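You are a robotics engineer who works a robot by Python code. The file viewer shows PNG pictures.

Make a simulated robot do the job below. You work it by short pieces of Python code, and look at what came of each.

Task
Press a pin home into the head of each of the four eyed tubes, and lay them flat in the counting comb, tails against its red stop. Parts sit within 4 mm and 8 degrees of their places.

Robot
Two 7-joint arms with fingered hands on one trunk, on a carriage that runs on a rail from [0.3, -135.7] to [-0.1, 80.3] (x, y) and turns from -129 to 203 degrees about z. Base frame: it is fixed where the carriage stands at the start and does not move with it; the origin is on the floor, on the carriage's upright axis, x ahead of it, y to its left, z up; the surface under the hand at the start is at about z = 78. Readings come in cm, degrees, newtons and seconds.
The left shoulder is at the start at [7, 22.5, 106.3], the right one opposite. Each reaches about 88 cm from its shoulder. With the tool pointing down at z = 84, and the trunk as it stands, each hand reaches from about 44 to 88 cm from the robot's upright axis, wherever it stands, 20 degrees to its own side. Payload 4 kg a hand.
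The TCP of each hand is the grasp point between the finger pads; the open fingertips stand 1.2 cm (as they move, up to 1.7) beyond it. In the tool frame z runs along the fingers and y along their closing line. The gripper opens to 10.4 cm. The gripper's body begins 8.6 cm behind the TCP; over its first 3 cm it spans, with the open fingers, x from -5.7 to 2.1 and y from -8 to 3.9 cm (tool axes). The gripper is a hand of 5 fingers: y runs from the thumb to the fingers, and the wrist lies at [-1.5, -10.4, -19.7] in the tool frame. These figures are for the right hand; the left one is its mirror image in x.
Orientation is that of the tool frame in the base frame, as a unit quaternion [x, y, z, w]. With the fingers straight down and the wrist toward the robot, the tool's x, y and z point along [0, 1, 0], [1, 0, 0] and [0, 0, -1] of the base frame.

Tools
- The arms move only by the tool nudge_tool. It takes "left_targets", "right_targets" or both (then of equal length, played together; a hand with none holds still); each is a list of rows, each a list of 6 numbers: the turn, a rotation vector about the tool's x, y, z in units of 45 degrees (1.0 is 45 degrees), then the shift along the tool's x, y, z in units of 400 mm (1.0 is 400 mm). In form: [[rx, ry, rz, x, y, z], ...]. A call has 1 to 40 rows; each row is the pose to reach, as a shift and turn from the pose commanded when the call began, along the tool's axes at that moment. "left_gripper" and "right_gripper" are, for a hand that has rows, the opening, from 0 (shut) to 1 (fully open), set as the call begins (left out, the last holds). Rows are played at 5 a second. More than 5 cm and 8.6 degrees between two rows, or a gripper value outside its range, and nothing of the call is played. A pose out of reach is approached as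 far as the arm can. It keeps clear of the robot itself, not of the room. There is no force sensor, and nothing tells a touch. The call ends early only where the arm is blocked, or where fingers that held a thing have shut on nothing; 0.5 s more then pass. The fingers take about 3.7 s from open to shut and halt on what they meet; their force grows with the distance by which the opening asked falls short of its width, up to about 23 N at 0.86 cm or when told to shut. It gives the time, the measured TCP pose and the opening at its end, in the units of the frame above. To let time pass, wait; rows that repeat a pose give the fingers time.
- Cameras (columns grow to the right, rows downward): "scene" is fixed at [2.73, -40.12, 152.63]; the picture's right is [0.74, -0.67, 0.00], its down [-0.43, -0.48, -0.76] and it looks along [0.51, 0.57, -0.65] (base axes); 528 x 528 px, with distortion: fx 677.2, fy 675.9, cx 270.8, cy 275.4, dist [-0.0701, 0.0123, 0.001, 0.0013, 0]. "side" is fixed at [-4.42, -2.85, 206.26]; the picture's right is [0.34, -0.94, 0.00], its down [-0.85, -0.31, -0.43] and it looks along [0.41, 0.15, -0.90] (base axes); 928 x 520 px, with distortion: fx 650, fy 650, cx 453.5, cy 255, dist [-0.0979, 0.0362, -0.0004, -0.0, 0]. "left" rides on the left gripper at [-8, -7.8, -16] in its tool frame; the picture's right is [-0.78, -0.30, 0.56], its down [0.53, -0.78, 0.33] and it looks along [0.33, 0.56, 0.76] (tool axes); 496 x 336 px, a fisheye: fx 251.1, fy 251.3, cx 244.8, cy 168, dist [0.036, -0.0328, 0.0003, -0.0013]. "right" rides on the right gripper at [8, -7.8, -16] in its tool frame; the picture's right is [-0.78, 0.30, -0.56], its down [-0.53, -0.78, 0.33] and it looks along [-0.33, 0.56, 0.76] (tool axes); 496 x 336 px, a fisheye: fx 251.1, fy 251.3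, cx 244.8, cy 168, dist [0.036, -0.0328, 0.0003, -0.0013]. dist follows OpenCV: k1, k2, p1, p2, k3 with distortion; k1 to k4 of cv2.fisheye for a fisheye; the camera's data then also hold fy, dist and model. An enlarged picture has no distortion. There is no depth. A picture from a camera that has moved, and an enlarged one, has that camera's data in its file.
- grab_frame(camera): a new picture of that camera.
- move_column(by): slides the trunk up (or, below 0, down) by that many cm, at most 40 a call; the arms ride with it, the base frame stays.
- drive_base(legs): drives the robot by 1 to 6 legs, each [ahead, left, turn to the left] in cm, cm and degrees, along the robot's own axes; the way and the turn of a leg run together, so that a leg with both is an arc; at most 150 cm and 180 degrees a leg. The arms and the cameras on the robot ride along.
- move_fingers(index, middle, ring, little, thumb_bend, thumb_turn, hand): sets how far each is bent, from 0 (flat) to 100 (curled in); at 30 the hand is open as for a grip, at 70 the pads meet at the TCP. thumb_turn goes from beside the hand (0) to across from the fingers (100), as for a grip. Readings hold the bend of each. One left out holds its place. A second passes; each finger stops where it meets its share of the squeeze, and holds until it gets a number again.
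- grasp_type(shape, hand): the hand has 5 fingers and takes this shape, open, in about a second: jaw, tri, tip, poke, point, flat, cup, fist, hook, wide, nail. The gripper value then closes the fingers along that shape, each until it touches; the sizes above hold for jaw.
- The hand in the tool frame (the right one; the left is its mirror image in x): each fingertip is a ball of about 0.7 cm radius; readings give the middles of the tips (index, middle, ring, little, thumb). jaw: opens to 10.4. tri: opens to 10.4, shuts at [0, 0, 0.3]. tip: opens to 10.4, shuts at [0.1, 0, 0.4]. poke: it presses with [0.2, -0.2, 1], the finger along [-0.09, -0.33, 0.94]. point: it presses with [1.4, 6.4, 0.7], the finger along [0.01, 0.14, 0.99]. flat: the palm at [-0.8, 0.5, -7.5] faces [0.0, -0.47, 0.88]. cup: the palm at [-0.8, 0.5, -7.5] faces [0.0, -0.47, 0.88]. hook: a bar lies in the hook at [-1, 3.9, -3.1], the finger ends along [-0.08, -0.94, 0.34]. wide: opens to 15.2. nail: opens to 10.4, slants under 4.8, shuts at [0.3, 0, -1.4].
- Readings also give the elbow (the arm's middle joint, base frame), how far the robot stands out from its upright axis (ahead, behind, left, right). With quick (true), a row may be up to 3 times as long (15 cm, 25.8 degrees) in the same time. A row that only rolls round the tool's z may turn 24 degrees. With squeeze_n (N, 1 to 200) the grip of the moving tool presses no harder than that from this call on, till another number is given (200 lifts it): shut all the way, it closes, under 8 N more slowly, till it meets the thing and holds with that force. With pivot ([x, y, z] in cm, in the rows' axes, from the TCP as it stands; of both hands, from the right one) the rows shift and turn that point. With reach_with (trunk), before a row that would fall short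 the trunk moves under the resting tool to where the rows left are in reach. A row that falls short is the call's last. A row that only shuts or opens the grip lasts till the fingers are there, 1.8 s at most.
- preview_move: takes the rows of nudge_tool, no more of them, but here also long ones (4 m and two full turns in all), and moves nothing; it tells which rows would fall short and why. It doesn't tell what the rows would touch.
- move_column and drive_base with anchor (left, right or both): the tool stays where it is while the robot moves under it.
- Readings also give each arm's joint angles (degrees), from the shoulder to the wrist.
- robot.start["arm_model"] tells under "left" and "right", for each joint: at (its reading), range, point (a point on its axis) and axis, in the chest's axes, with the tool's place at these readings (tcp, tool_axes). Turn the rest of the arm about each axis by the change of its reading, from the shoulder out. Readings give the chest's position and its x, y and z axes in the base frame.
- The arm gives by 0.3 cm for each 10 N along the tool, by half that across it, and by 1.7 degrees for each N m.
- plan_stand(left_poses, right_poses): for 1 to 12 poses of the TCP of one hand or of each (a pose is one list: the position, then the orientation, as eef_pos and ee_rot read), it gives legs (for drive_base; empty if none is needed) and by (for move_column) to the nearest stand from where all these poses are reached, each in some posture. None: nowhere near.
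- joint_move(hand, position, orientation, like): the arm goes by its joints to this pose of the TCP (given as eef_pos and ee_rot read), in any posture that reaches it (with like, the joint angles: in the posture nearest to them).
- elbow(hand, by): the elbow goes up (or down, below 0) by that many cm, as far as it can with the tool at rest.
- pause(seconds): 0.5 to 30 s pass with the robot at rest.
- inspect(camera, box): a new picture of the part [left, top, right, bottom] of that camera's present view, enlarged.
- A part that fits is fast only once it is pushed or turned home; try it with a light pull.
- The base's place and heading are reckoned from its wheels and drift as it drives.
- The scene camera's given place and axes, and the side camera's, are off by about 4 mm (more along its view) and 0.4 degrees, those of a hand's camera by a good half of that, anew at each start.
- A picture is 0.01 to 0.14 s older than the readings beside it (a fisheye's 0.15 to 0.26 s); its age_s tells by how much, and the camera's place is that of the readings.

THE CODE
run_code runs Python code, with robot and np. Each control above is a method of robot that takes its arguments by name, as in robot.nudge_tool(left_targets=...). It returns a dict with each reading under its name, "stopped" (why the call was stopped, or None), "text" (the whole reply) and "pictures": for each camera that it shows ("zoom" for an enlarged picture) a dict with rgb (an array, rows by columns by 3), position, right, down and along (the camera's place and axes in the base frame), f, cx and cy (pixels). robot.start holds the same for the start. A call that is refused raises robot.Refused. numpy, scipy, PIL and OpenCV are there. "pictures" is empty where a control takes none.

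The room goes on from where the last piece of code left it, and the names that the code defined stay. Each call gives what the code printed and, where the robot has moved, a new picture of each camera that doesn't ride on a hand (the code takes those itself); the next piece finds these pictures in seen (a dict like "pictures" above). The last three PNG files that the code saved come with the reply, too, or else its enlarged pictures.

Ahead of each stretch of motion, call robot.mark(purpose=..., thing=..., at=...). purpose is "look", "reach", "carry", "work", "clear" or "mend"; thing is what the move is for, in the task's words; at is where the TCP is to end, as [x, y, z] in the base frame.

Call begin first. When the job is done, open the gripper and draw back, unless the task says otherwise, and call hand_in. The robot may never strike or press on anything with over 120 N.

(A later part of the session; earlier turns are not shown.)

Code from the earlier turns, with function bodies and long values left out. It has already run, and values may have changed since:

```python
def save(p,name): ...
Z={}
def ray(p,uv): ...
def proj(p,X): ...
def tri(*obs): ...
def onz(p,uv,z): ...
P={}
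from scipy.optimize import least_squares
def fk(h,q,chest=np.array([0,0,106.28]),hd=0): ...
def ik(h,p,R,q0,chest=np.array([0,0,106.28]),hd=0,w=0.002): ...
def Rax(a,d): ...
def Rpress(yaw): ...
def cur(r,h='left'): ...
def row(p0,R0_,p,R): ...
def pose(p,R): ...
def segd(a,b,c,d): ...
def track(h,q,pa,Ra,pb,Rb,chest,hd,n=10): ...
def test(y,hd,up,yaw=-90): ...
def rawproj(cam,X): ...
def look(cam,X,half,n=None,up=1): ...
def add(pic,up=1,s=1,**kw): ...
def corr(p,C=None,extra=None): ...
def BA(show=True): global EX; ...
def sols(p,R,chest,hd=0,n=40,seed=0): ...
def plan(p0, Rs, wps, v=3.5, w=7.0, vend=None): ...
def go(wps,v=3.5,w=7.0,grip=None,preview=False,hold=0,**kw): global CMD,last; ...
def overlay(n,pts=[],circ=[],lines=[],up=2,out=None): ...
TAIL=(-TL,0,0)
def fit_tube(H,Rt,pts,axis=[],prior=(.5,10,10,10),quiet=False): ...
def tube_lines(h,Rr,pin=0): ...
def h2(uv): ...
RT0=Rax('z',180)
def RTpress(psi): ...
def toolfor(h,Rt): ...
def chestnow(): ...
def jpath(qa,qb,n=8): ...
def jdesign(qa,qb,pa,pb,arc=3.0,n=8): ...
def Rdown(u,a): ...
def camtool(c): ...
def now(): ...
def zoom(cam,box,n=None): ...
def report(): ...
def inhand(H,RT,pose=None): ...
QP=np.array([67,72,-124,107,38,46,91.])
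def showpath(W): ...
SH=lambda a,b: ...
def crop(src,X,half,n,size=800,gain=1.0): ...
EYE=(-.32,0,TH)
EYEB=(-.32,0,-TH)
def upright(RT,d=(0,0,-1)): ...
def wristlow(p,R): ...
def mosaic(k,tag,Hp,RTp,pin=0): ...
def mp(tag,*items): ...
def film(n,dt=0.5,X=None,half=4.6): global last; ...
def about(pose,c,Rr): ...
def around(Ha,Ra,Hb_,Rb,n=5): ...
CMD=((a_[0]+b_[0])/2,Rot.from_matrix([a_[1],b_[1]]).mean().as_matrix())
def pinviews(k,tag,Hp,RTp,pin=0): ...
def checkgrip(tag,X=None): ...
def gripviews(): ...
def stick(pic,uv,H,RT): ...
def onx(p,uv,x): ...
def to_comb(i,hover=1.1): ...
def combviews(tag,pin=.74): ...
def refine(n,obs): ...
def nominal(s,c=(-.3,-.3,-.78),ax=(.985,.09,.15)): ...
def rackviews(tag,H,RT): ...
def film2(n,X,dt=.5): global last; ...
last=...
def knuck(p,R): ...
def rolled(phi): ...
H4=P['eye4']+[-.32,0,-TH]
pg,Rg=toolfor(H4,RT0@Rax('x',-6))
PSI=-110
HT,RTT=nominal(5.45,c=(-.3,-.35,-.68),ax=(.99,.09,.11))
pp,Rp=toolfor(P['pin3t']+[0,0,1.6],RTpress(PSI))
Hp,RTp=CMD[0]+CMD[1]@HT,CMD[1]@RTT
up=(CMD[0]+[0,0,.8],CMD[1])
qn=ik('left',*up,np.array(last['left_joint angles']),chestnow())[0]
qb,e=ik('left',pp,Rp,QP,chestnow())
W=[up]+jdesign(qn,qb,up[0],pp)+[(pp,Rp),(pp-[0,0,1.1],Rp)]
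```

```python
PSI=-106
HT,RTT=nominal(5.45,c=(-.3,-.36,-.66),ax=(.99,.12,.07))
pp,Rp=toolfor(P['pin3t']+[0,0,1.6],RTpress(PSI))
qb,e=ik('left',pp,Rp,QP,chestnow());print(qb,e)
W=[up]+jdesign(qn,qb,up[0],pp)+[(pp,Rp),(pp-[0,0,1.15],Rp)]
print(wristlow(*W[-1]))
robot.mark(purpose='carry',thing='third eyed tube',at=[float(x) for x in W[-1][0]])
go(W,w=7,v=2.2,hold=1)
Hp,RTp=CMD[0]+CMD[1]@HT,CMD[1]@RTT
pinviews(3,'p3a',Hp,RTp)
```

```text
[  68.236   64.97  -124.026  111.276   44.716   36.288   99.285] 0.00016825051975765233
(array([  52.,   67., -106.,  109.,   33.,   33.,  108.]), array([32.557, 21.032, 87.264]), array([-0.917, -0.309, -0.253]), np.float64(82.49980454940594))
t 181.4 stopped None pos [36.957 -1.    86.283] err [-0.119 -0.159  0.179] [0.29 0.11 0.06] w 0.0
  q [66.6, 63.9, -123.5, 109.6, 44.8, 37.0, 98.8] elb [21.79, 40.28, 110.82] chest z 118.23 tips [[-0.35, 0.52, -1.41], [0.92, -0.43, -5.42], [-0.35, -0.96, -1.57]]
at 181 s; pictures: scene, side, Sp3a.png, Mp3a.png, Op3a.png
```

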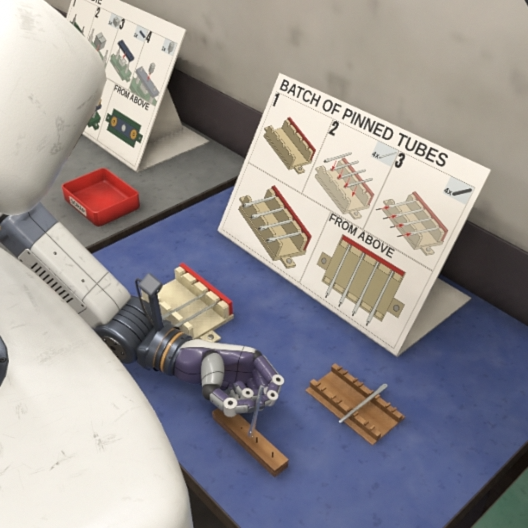

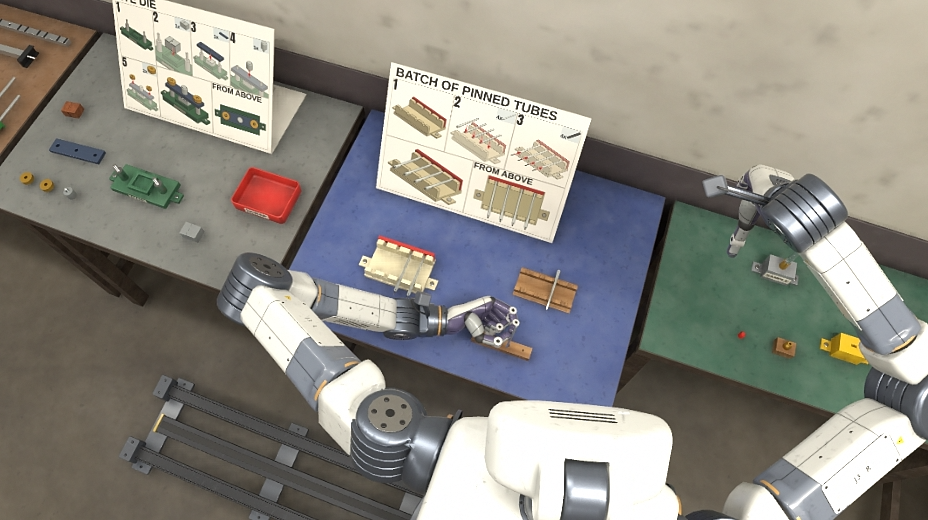

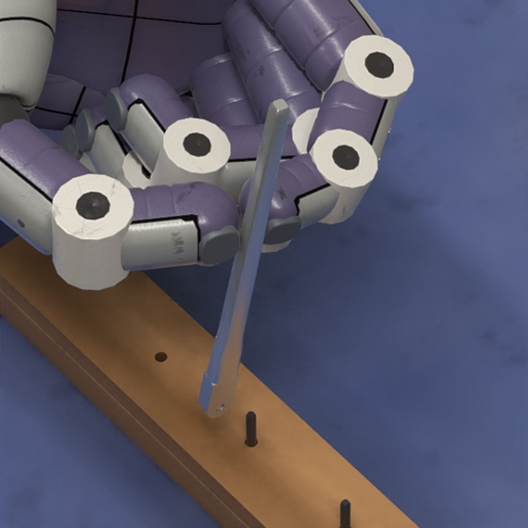

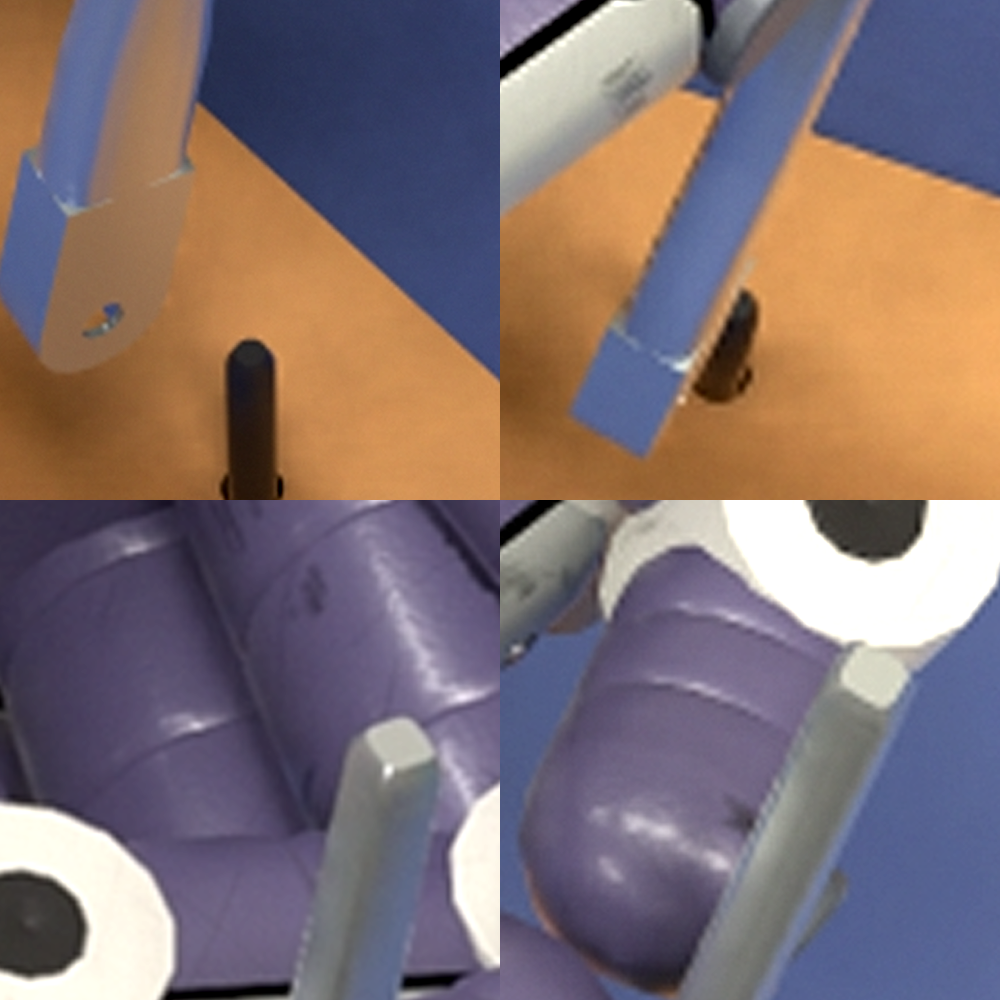

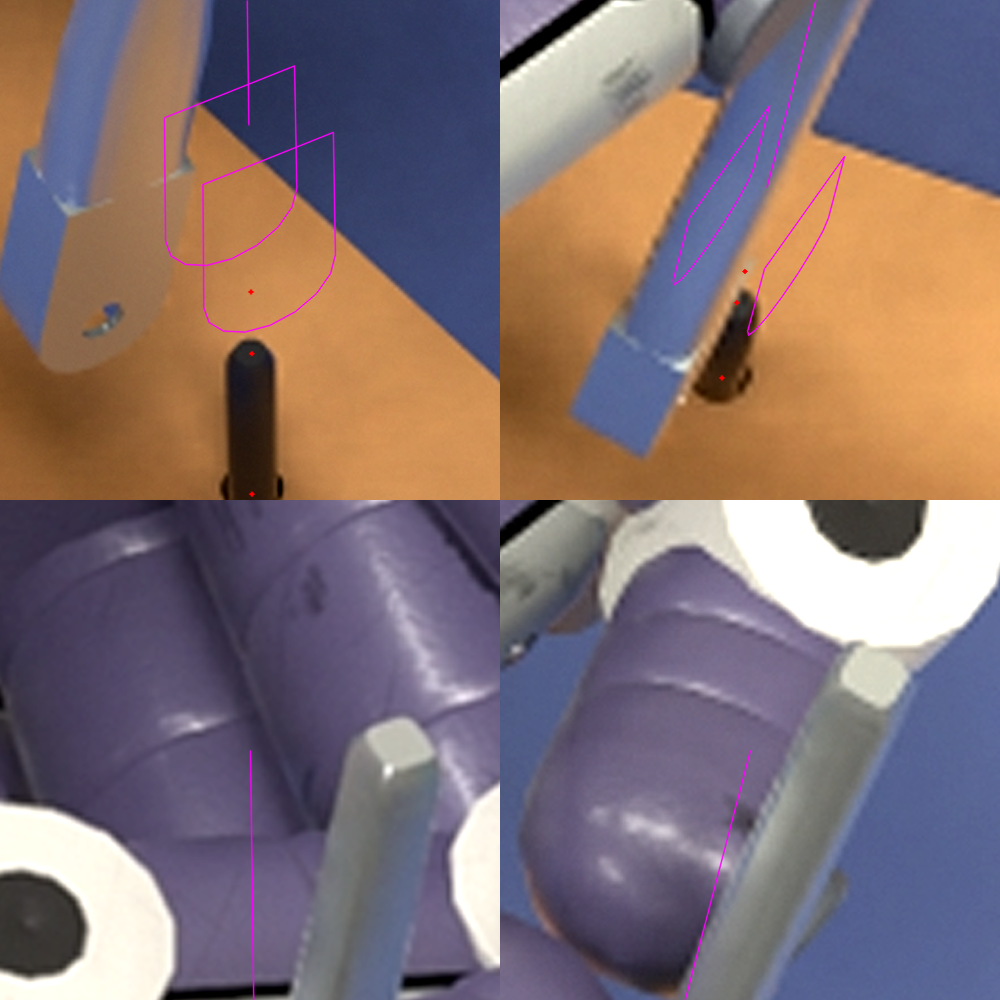

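```python
H,RT=fit_tube(Hp,RTp,mp('p3a',(SH(1,1),(23,153)),(SH(1,-1),(68,218)),(SH(-1,-1),(195,170)),(EYEB,(102,320)),(SH(1,1),(609,327)),(SH(1,-1),(686,375)),(SH(-1,-1),(755,260)),(EYEB,(683,395)),(TAIL,(398,743)),(TAIL,(874,677))),prior=(1,40,20,20))
print(H-P['pin3t']);ht0,rt0=HT,RTT;HT,RTT=inhand(H,RT)
HP=[(5.5,.3,-8.8),(5.55,1,-8.2),(5.1,-1.8,-9.8),(4.7,-3.7,-10.7),(4.6,-6.3,-13.5),(5.04,.79,-4.57),(4.3,-1,-5.3)]
def low(k,RTv,dz=-1.1):
    pl,Rl=toolfor(P['pin%dt'%k]+[0,0,dz],RTv)
    for h in HP: print((pl+Rl@h).round(2),end=' ')
    print('\n',wristlow(pl,Rl))
for dp in (0,6): low(3,Rax('z',dp)@upright(RT))
```

```text
res [ 0.4 -0.4  0.4 -0.  -0.4 -0.2  0.5  0.2 -0.2  0.   0.2 -0.4 -0.4  0.4 -0.2  0.6 -0.1 -0.1  0.1  0.1] sd [0.01 0.01 0.02 1.24 0.14 0.1 ]
mouth [36.155  0.146 81.169] axis [-0.135  0.073 -0.988] top [0.193 0.98  0.046] tail [37.45  -0.555 90.676]
[-0.793  0.288  0.578]
in hand: mouth [ 5.075 -0.557 -0.338] axis [ 0.999 -0.03   0.038] top [ 0.035 -0.09  -0.995] at x=0 [ 0.    -0.405 -0.529]
[40.12  7.76 79.41] [40.63  6.99 79.36] [38.36  9.29 79.78] [36.77 10.67 80.16] [35.04 14.08 80.29] [39.41  3.55 79.73] [37.86  4.73 80.44] 
 (array([  60.,   60., -121.,  103.,   45.,   47.,   91.]), array([32.665, 21.116, 83.505]), array([-0.932, -0.356, -0.066]), np.float64(79.42909158099383))
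[39.28  8.05 79.41] [39.86  7.34 79.36] [37.37  9.39 79.78] [35.64 10.59 80.16] [33.57 13.8  80.29] [39.01  3.79 79.73] [37.35  4.79 80.44] 
 (array([  56.,   62., -118.,  106.,   53.,   46.,   83.]), array([30.467, 20.553, 83.504]), array([-0.888, -0.453,  0.081]), np.float64(79.36986257523432))
at 181 s; pictures: none, as the robot has not moved
```

```python
RTv=upright(RT,(-.008,.012,-1))
robot.mark(purpose='work',thing='third eyed tube onto its pin',at=[float(x) for x in toolfor(P['pin3t']+[0,0,-1],RTv)[0]])
go([toolfor(P['pin3t']+[0,0,.2],RTv)],v=.4,w=2.5,hold=1)
Hp,RTp=CMD[0]+CMD[1]@HT,CMD[1]@RTT
pinviews(3,'p3b',Hp,RTp)
```

```text
t 183.0 stopped None pos [37.281 -0.787 85.962] err [0.049 0.036 0.108] [ 0.09 -0.2   0.09] w 0.0
  q [61.6, 61.8, -120.5, 105.3, 44.9, 44.7, 92.1] elb [22.06, 39.69, 108.81] chest z 118.23 tips [[-0.35, 0.52, -1.41], [0.92, -0.43, -5.42], [-0.35, -0.96, -1.57]]
at 183 s; pictures: scene, side, Sp3b.png, Mp3b.png, Op3b.png
```

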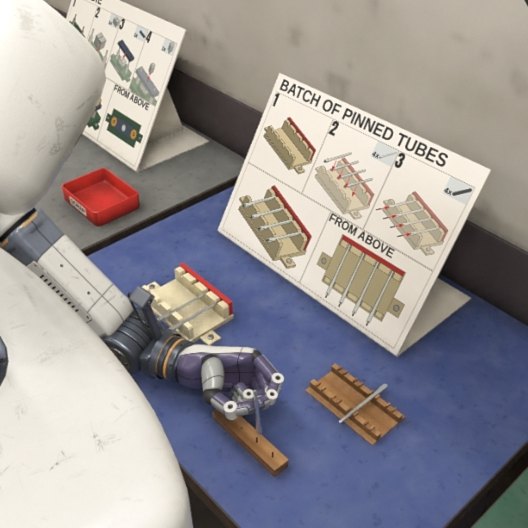

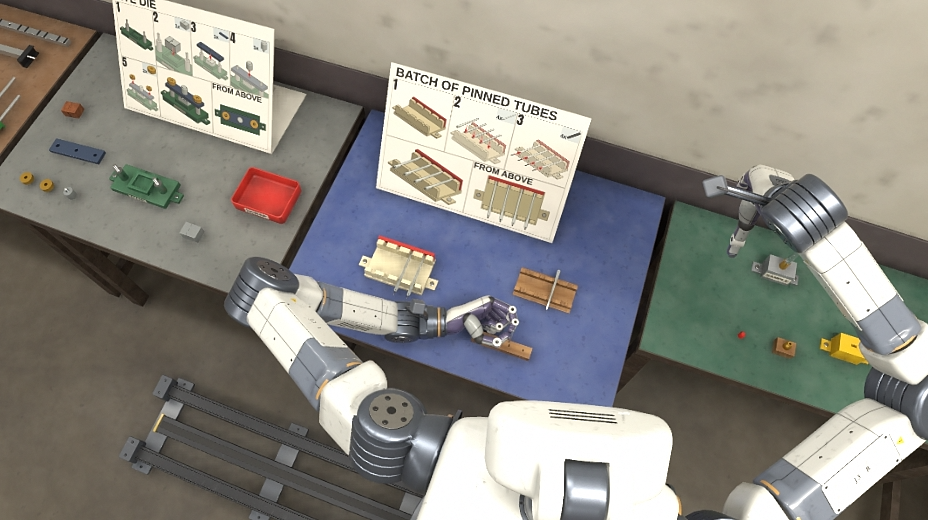

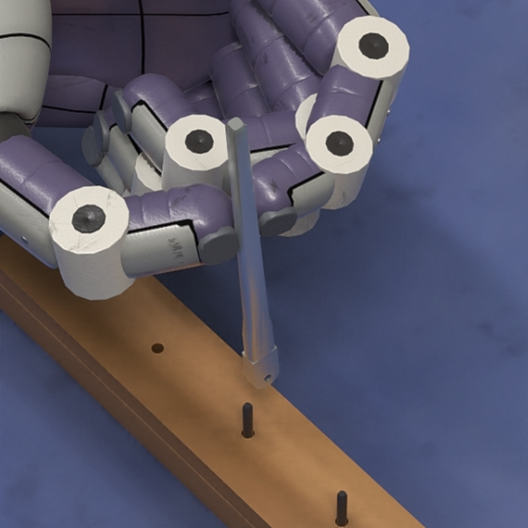

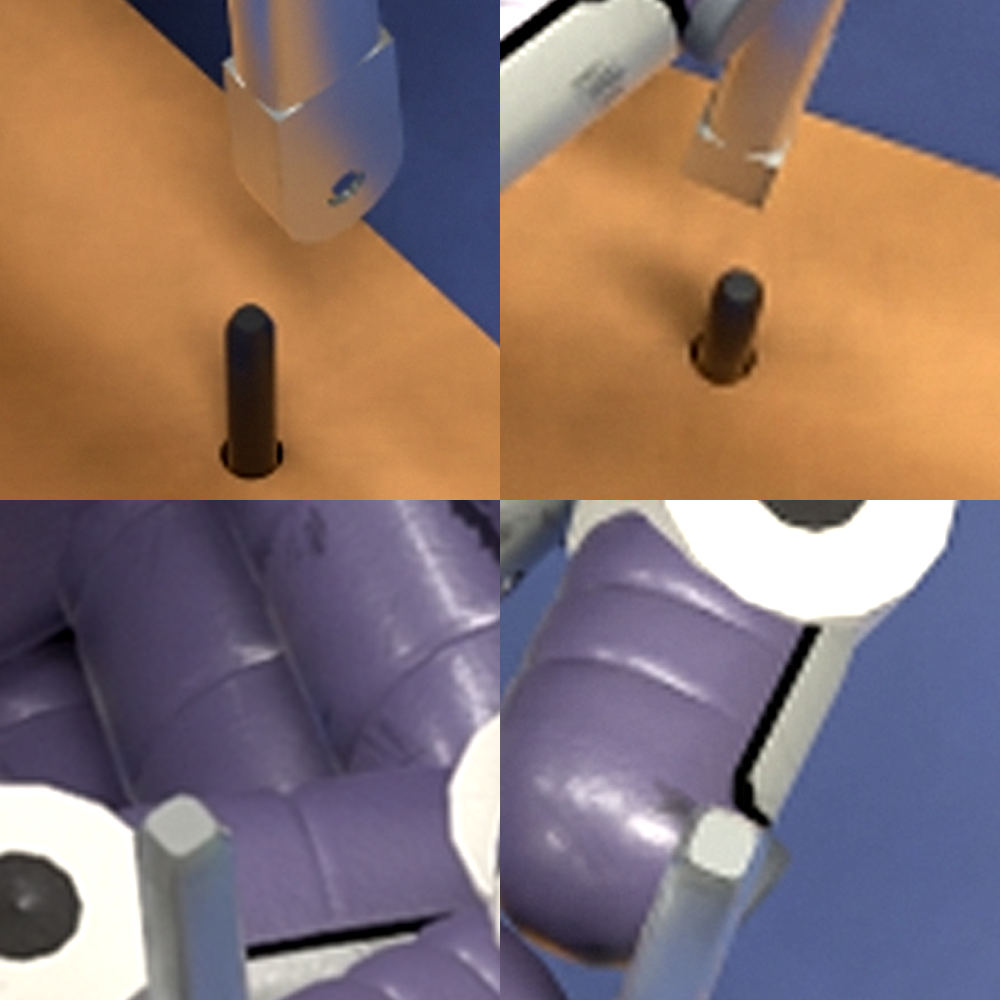

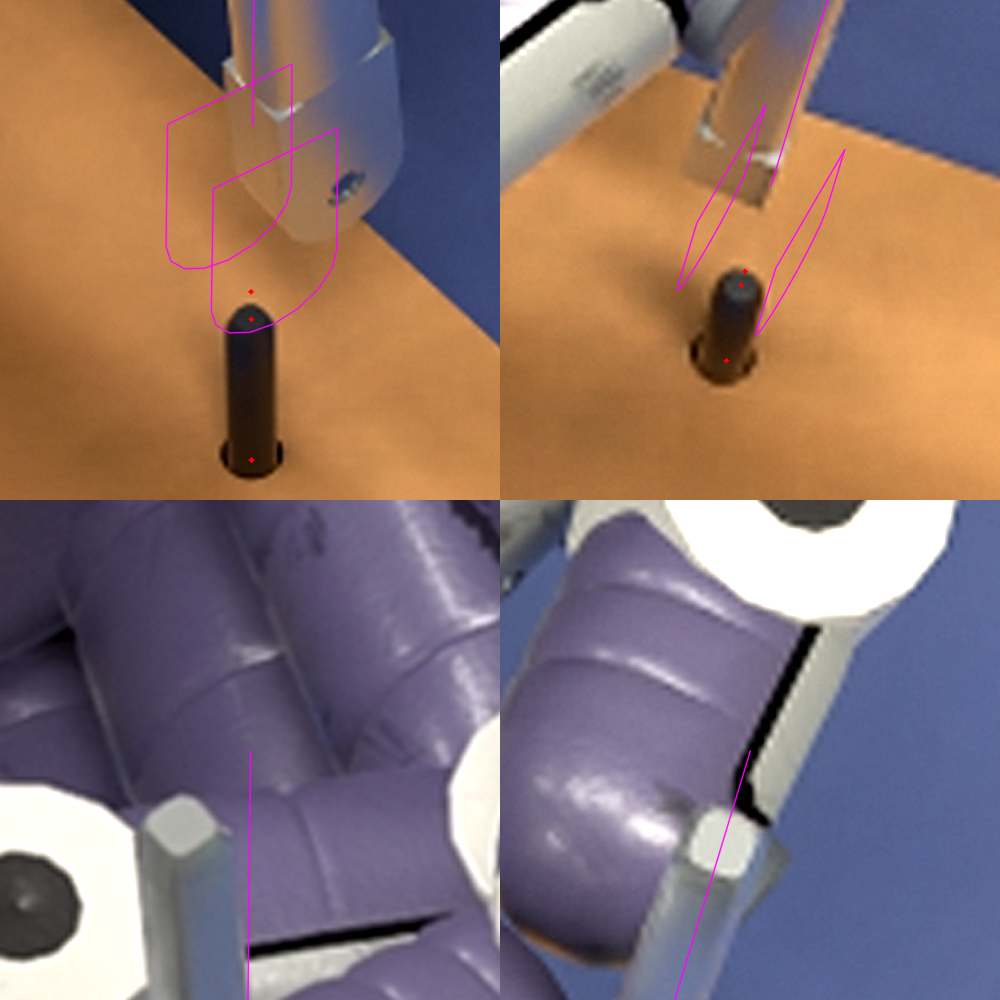

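```python
H,RT=fit_tube(Hp,RTp,mp('p3b',(SH(1,1),(222,66)),(SH(1,-1),(278,122)),(SH(-1,-1),(394,38)),(EYEB,(346,187)),(SH(1,1),(698,134)),(SH(1,-1),(779,169)),(TAIL,(183,825)),(TAIL,(723,842))),prior=(1,40,20,20))
print(H-P['pin3t']);_=inhand(H,RT)
film2(3,P['pin3t'])
```

```text
res [ 0.   0.   0.4  0.6 -1.1  0.6 -0.2  0.5 -0.4 -0.6  0.5 -1.2 -0.  -1.1  0.4  0.9] sd [0.01 0.01 0.03 1.57 0.11 0.1 ]
mouth [37.541  0.062 80.721] axis [ 0.097  0.036 -0.995] top [0.029 0.999 0.039] tail [36.608 -0.283 90.289]
[0.593 0.204 0.13 ]
in hand: mouth [ 5.172 -0.045 -0.694] axis [ 0.998  0.064 -0.015] top [ 0.002 -0.249 -0.968] at x=0 [ 0.    -0.379 -0.619]
183.5 [-0.35, 0.52, -1.41] [-0.17, -1.05, -1.57]
184.0 [-0.35, 0.52, -1.41] [-0.17, -1.05, -1.57]
184.5 [-0.47, 0.42, -1.56] [-0.21, -0.9, -1.65]
at 185 s; pictures: scene, side, film.png
```

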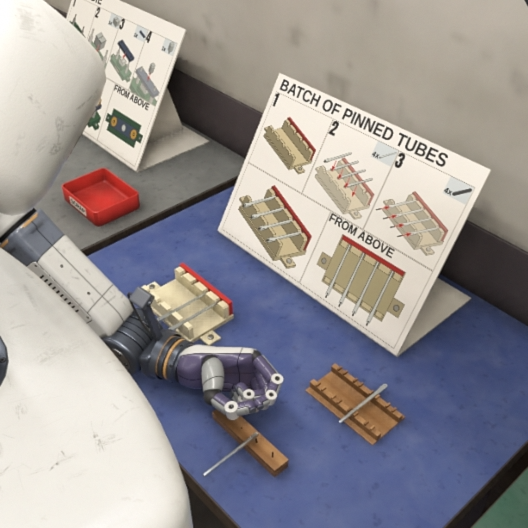

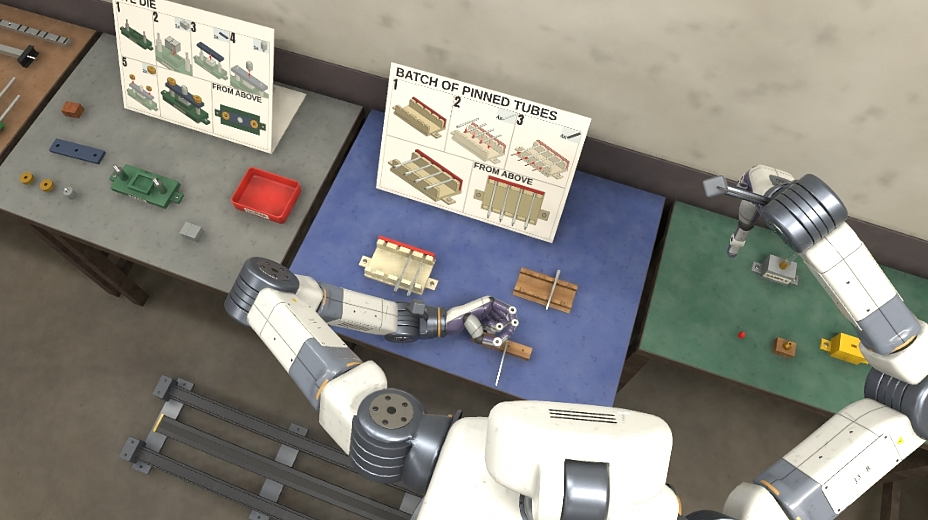

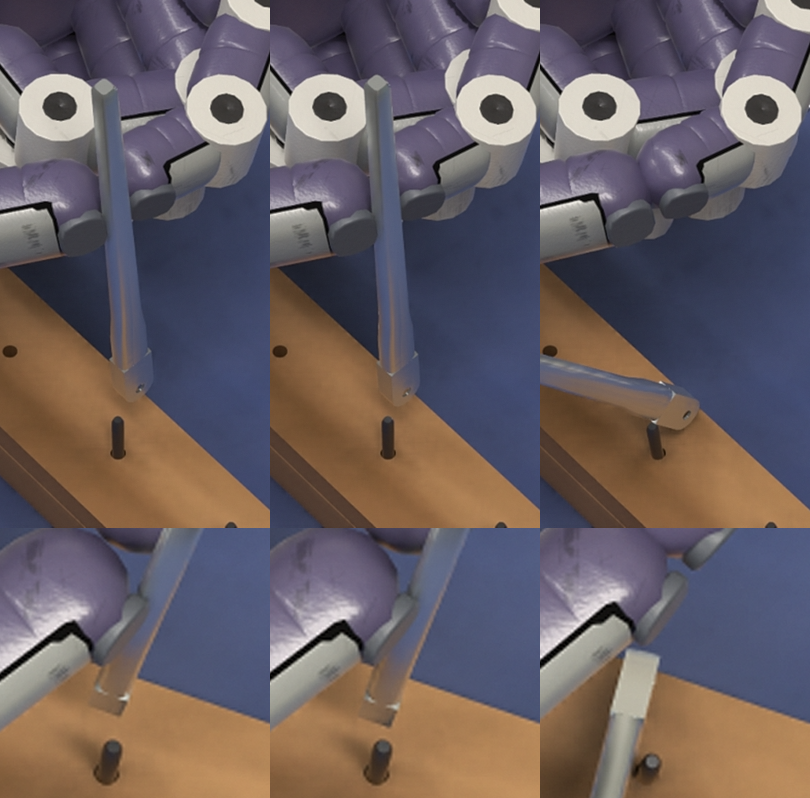

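```python
import time;time.sleep(1.5)
X=np.array([33,-1,78.6])
look('scene',X,7,'fS');overlay('fS',out='fS');look('side',X,7,'tmpD');crop('tmpD',X,6.5,'fD',528);overlay('fD',out='fD');overlay('fS',out='fS')
```

```text
at 185 s; pictures: tmpD.png, fD.png, fS.png
```

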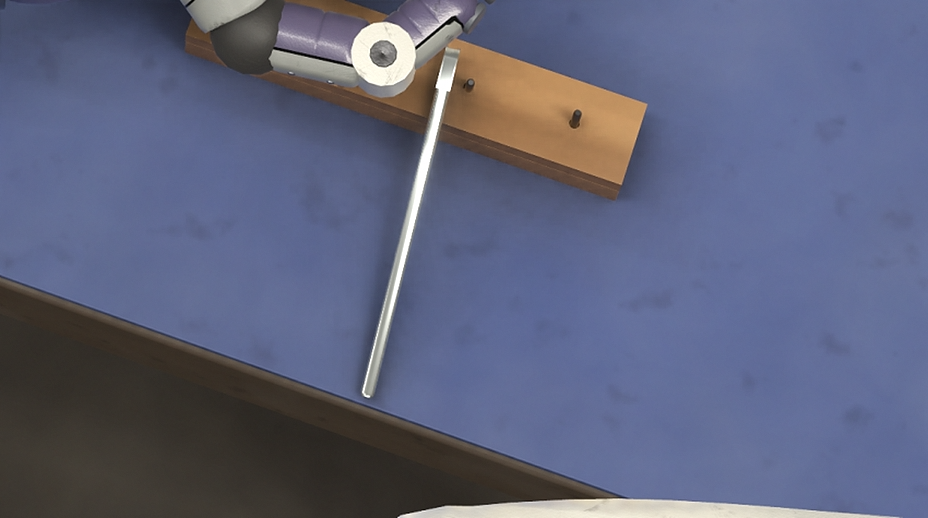

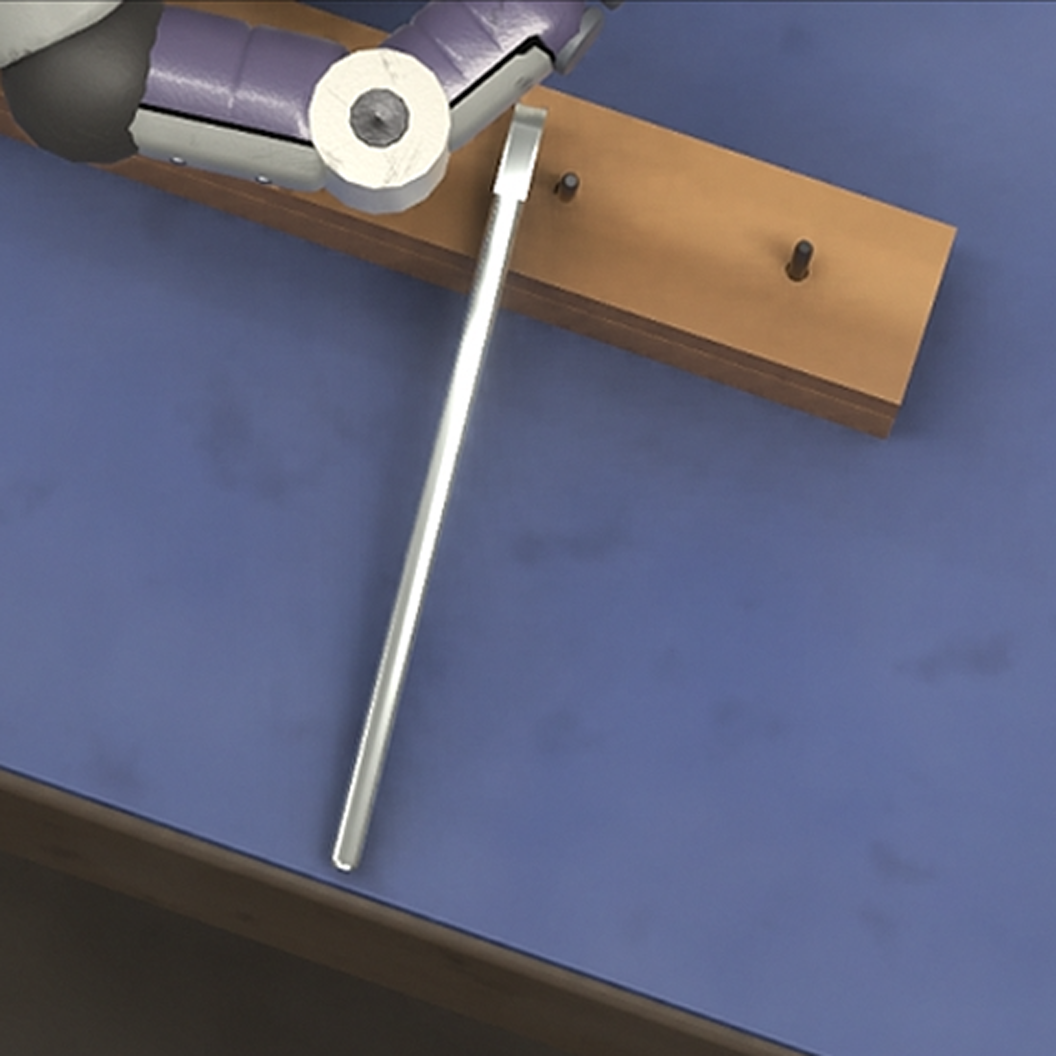

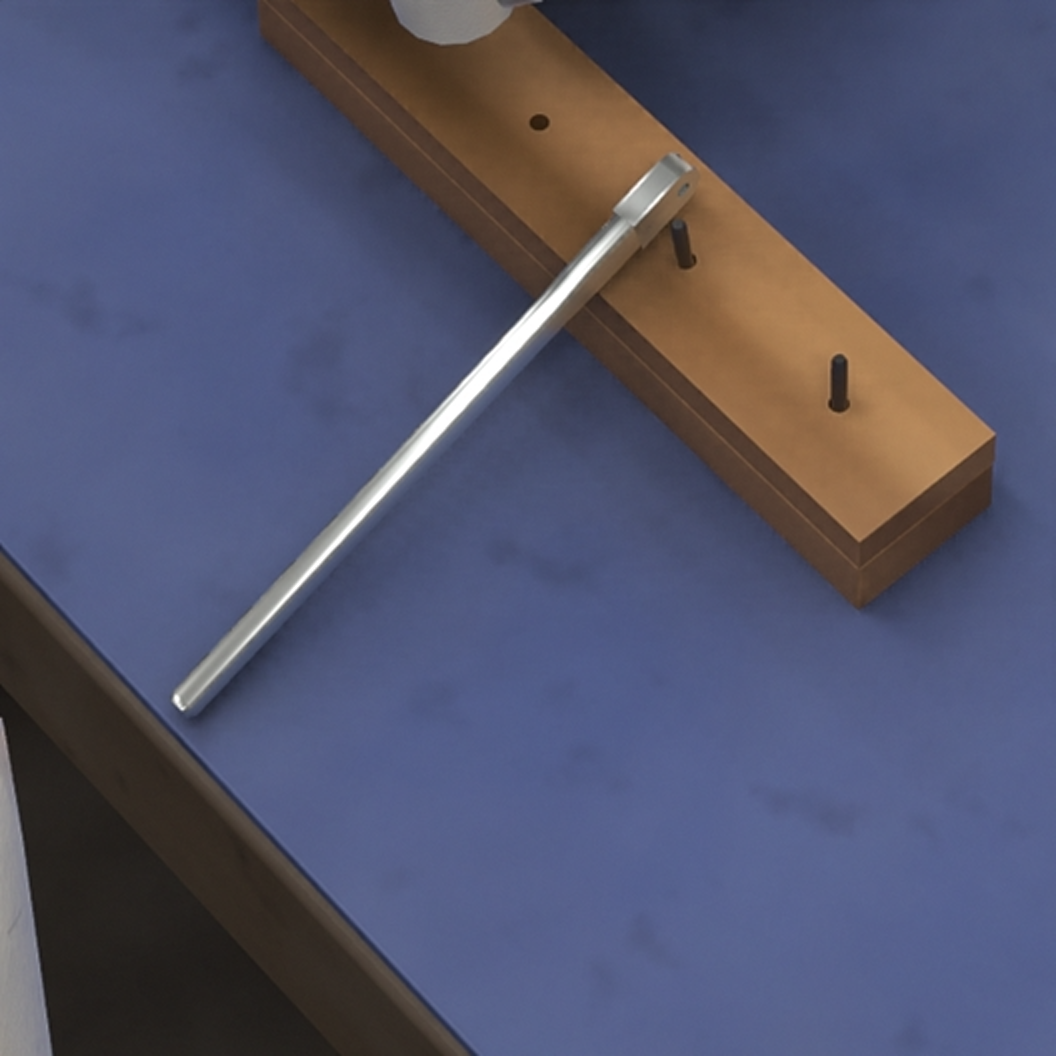

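```python
RTe=upright(Rax('x',90),(.97,.06,.23))
print(RTe[:,2])
He,RTe=fit_tube(np.array([37.6,.4,80.4]),RTe,[(EYE,'fS',h2((684,190)),.7),(TAIL,'fS',h2((183,707)),1),(TAIL,'fD',h2((344,866)),1),(SH(1,1),'fS',h2((633,227)),1),(SH(1,-1),'fS',h2((613,211)),1),(SH(-1,1),'fS',h2((643,250)),1),(SH(1,1),'fD',h2((526,200)),1),(SH(1,-1),'fD',h2((494,192)),1)],prior=(1,10,10,10))
look('scene',P['pin3t']-[0,0,.4],1.5,'p3S');look('side',P['pin3t'],3,'tmpD');crop('tmpD',P['pin3t']-[0,0,.4],1.5,'p3D',528)
for n in('p3S','p3D'): overlay(n,pts=[P['pin3t'],P['pin3b']],lines=tube_lines(He,RTe),out=n)
HT,RTT=nominal(5.5,c=(-.3,-.3,-.85),ax=(.99,.09,.12))
RTf=upright(np.eye(3),RTe[:,0])
pg,Rg=toolfor(He,RTf);knuck(pg,Rg)
up=(CMD[0]+[0,0,2],CMD[1]);qn=ik('left',*up,np.array(last['left_joint angles']),chestnow())[0]
ph=pg-3.0*Rg[:,2]
for q0 in ([52,39,-71,98,76,-51,-45],[40,70,-80,125,60,-30,-10]):
    qb,e=ik('left',ph,Rg,np.array(q0,float),chestnow());print(qb,e)
W=[up]+jdesign(qn,qb,up[0],ph,arc=2.5)+[(ph,Rg),(pg-.9*Rg[:,2],Rg)]
showpath(W);go(W+[(pg,Rg)],v=2,w=7,preview=True)
```

```text
[ 0.06  -0.998  0.007]
res [ 0.3  0.1 -2.   1.2  0.1  1.7  1.2  0.1  0.5 -0.4  0.2 -0.4 -0.5 -1.1 -0.1 -1.1] sd [0.02 0.03 0.04 3.09 0.2  0.51]
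mouth [37.657  0.59  80.312] axis [0.973 0.081 0.216] top [ 0.081 -0.997  0.009] tail [28.297 -0.189 78.229]
iDIP [31.84 -2.46 78.83] [33.11 -2.18 79.34]
iPIP [31.38 -4.18 80.57] [32.8  -3.85 81.1 ]
mPIP [32.51 -2.57 80.61] [33.94 -2.24 81.17]
rPIP [33.89 -1.83 81.57] [35.22 -1.38 82.15]
lPIP [34.99 -0.58 83.21] [36.22 -0.14 83.73]
tIP [30.96  2.58 79.34] [32.59  2.7  79.92]
[ 19.353  62.233 -62.234 141.603  29.933 -48.031  -9.696] 0.0017835807252070599
[ 32.41   64.441 -76.625 141.606  26.169 -44.932  -1.685] 0.0010608179369303275
[37.2 -0.8 87.9] mouth [37.6 -0.5 82.7] palm [39.6  7.1 82.4] cam [33.9 16.4 96.4] wr [32.7 21.  87.1]
[36.6 -0.7 88.1] mouth [37.9  0.4 83.3] palm [39.7  8.  84.6] cam [31.2 14.8 98.6] wr [31.6 20.9 90.1]
[35.9 -0.7 88.1] mouth [38.1  1.3 83.9] palm [39.6  8.4 86.9] cam [ 28.6  12.9 100.1] wr [30.6 20.4 93.1]
[35.2 -0.6 87.7] mouth [38.3  2.1 84.5] palm [39.3  8.3 89.1] cam [ 26.2  10.8 100.7] wr [29.7 19.5 95.9]
[34.6 -0.5 87.1] mouth [38.3  2.4 85. ] palm [38.9  7.5 90.9] cam [ 23.9   8.9 100.4] wr [28.8 18.  98.2]
[33.9 -0.4 86.1] mouth [38.2  2.4 85.3] palm [38.1  6.1 92.2] cam [21.9  7.5 99.3] wr [27.9 16.1 99.8]
[33.3 -0.3 84.8] mouth [37.8  2.  85.2] palm [37.1  4.4 92.6] cam [20.2  6.5 97.6] wr [ 26.9  14.1 100.6]
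[32.6 -0.2 83.2] mouth [37.3  1.3 84.5] palm [35.9  2.4 92.1] cam [18.9  6.  95.6] wr [ 25.9  11.9 100.7]
[31.9 -0.2 81.3] mouth [36.7  0.5 83.1] palm [34.7  0.6 90.7] cam [17.9  5.7 93.5] wr [ 25.1   9.8 100. ]
[32.6 -0.1 79.3] mouth [37.4  0.6 81.2] palm [35.4  0.6 88.7] cam [18.6  5.8 91.5] wr [25.8  9.8 98.1]
22 every row is in reach
left fingertips at the last pose, as now bent (base frame): [[32.1, -0.5, 79.6], [31.8, 0.2, 83.7], [33.1, 0.7, 85.1], [34.0, 1.0, 85.9], [32.1, 0.7, 79.7]]
at 185 s; pictures: scene, side, tmpD.png, p3S.png, p3D.png
```

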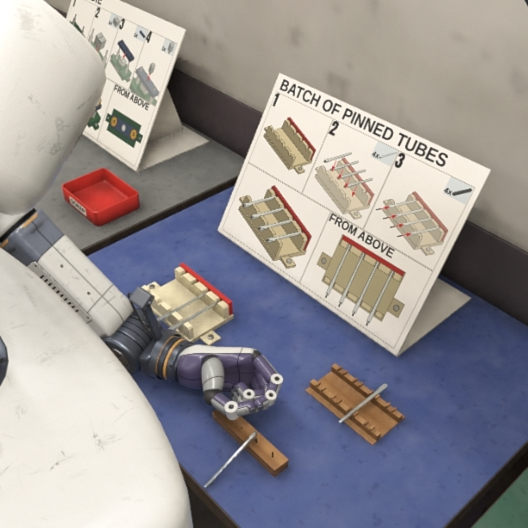

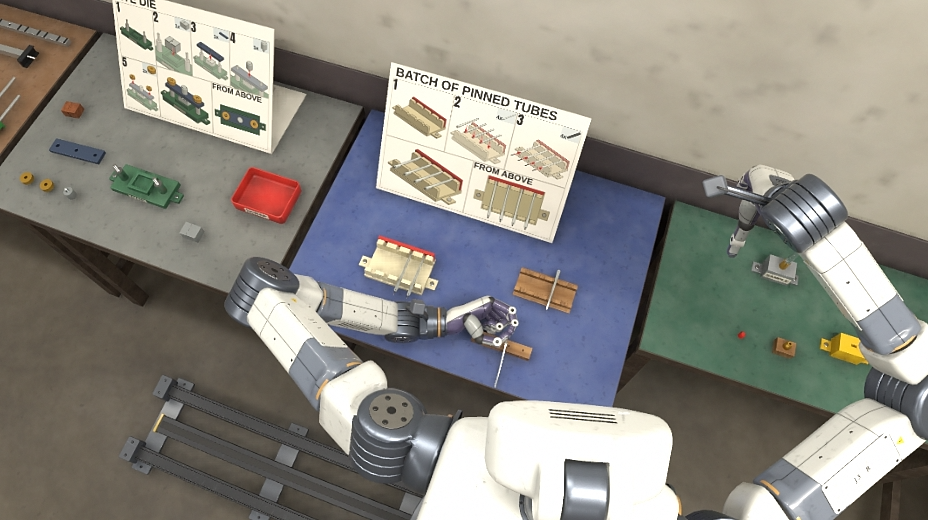

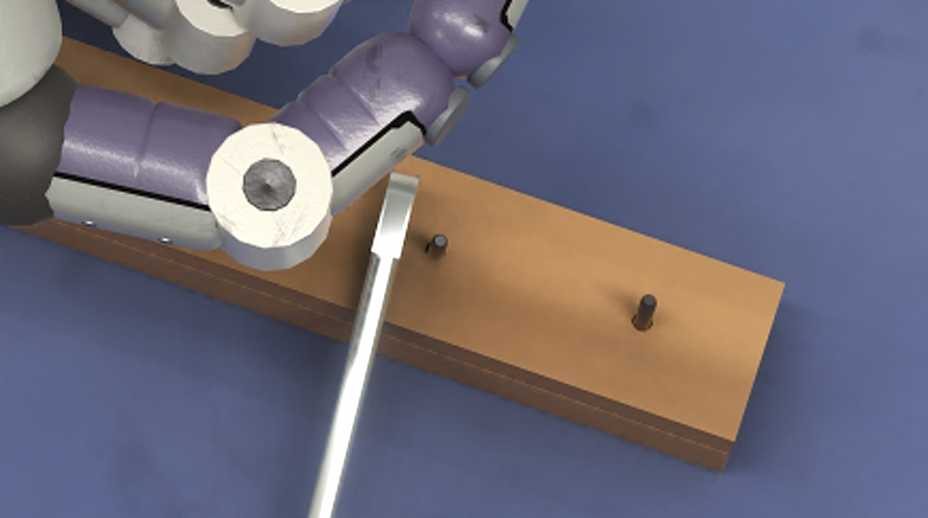

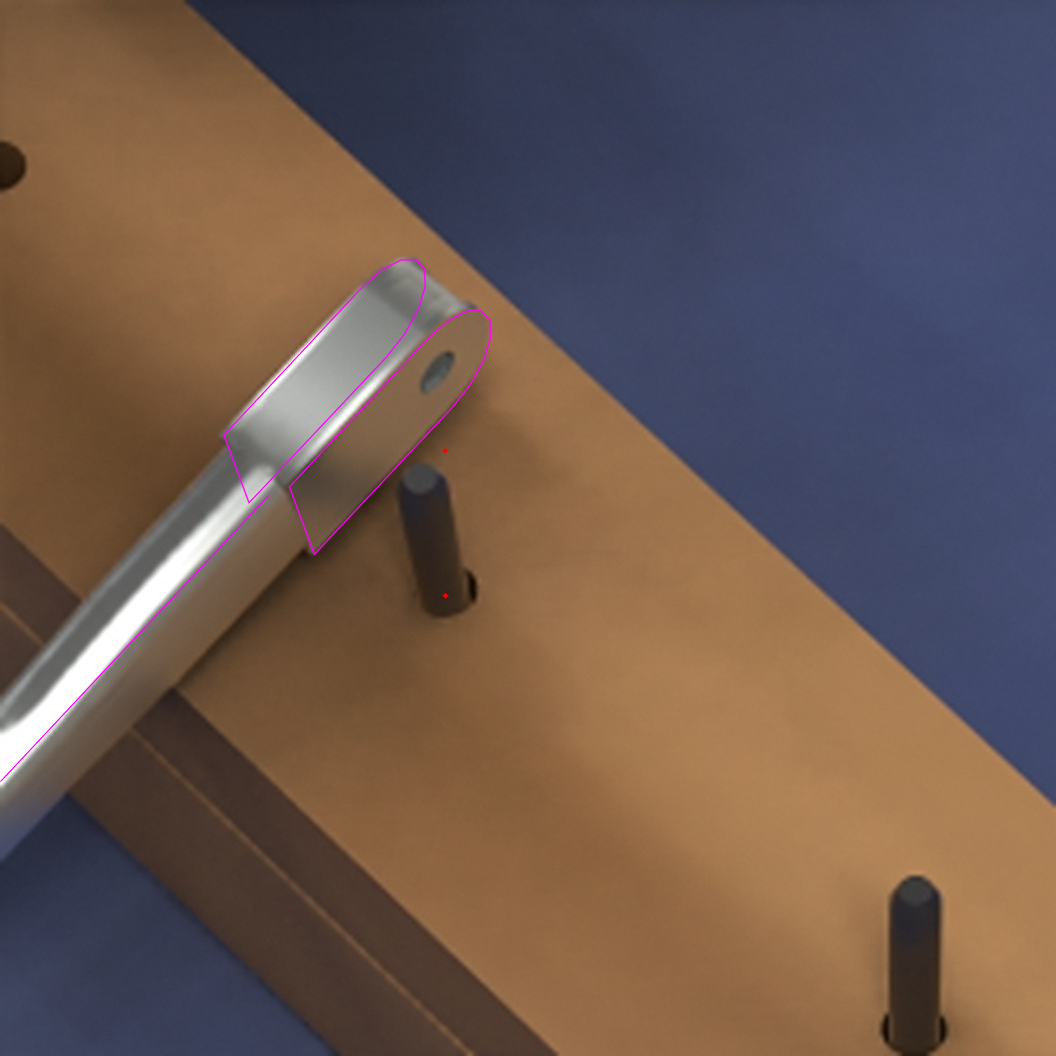

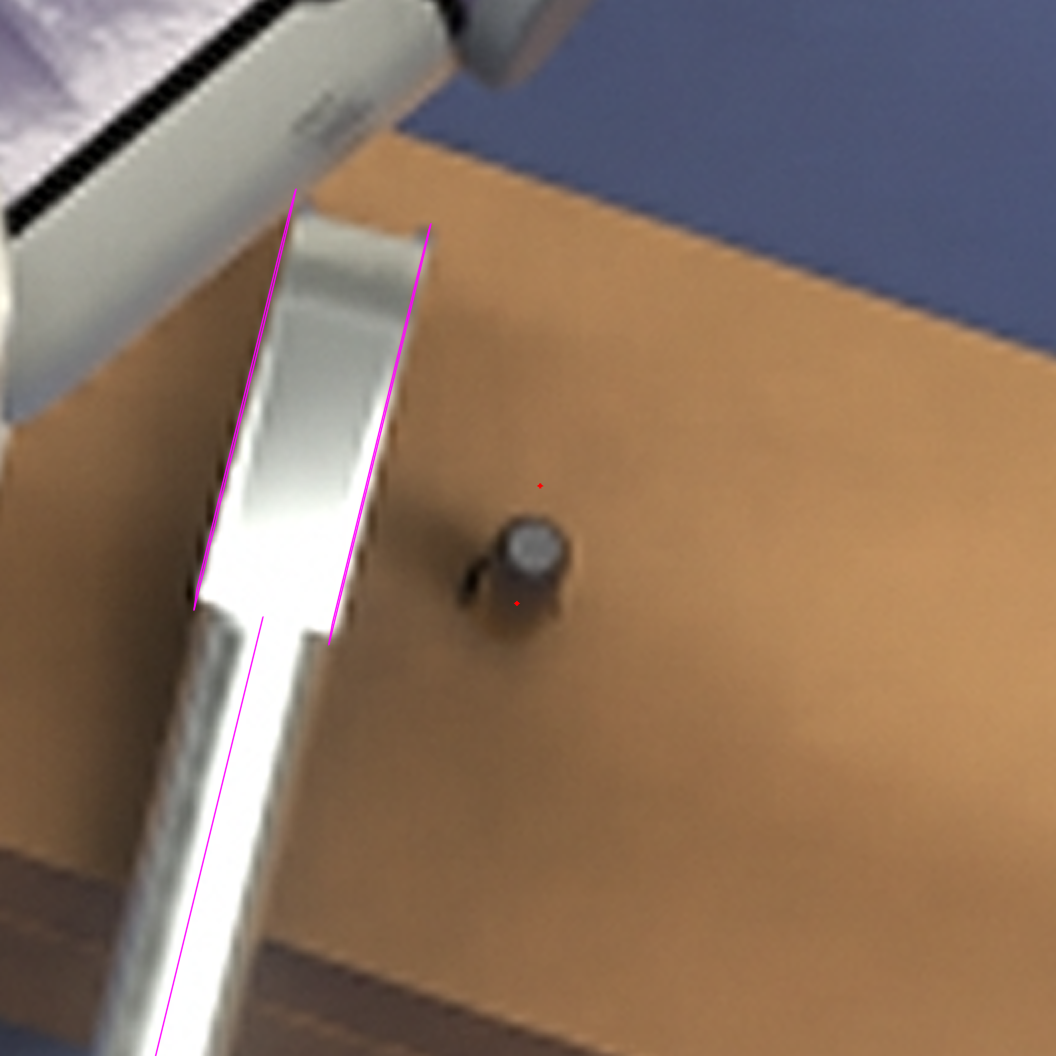

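```python
P['pin3t0']=P['pin3t'].copy()
X,e=tri((corr(Z['p3S']),h2((422,481))),(corr(Z['p3D']),h2((534,548))));print(X,e,X-P['pin3t0'])
s=least_squares(lambda x:np.r_[proj(corr(Z['p3S']),np.r_[x,80.585])-h2((422,481)),proj(corr(Z['p3D']),np.r_[x,80.585])-h2((534,548))],X[:2]);print(s.x,s.fun)
P['pin3t']=np.r_[s.x,80.585]
robot.mark(purpose='mend',thing='third eyed tube, fallen',at=[float(x) for x in pg])
go(W,v=2,w=7,grip=0.135,hold=2)
rackviews('f1',He,RTe);look('scene',[32.5,.2,79.2],5.5,'f1S');overlay('f1S',lines=tube_lines(He,RTe),out='f1S')
```

```text
[36.774 -0.179 80.577] [0.004, 0.004] [-0.174 -0.038 -0.014]
[36.77  -0.185] [-0.749 -0.264  0.503 -0.134]
t 190.0 stopped None pos [32.649 -0.321 79.139] err [ 0.031 -0.219 -0.137] [-0.11  0.03 -0.06] w 1.44
  q [48.5, 63.6, -95.9, 137.8, 19.5, -39.2, 8.4] elb [19.47, 39.95, 106.73] chest z 118.05 tips [[-0.28, 1.42, -1.4], [0.79, -0.46, -4.69], [-0.26, -1.52, -1.49]]
at 190 s; pictures: scene, side, Sf1.png, Lf1.png, f1S.png
```

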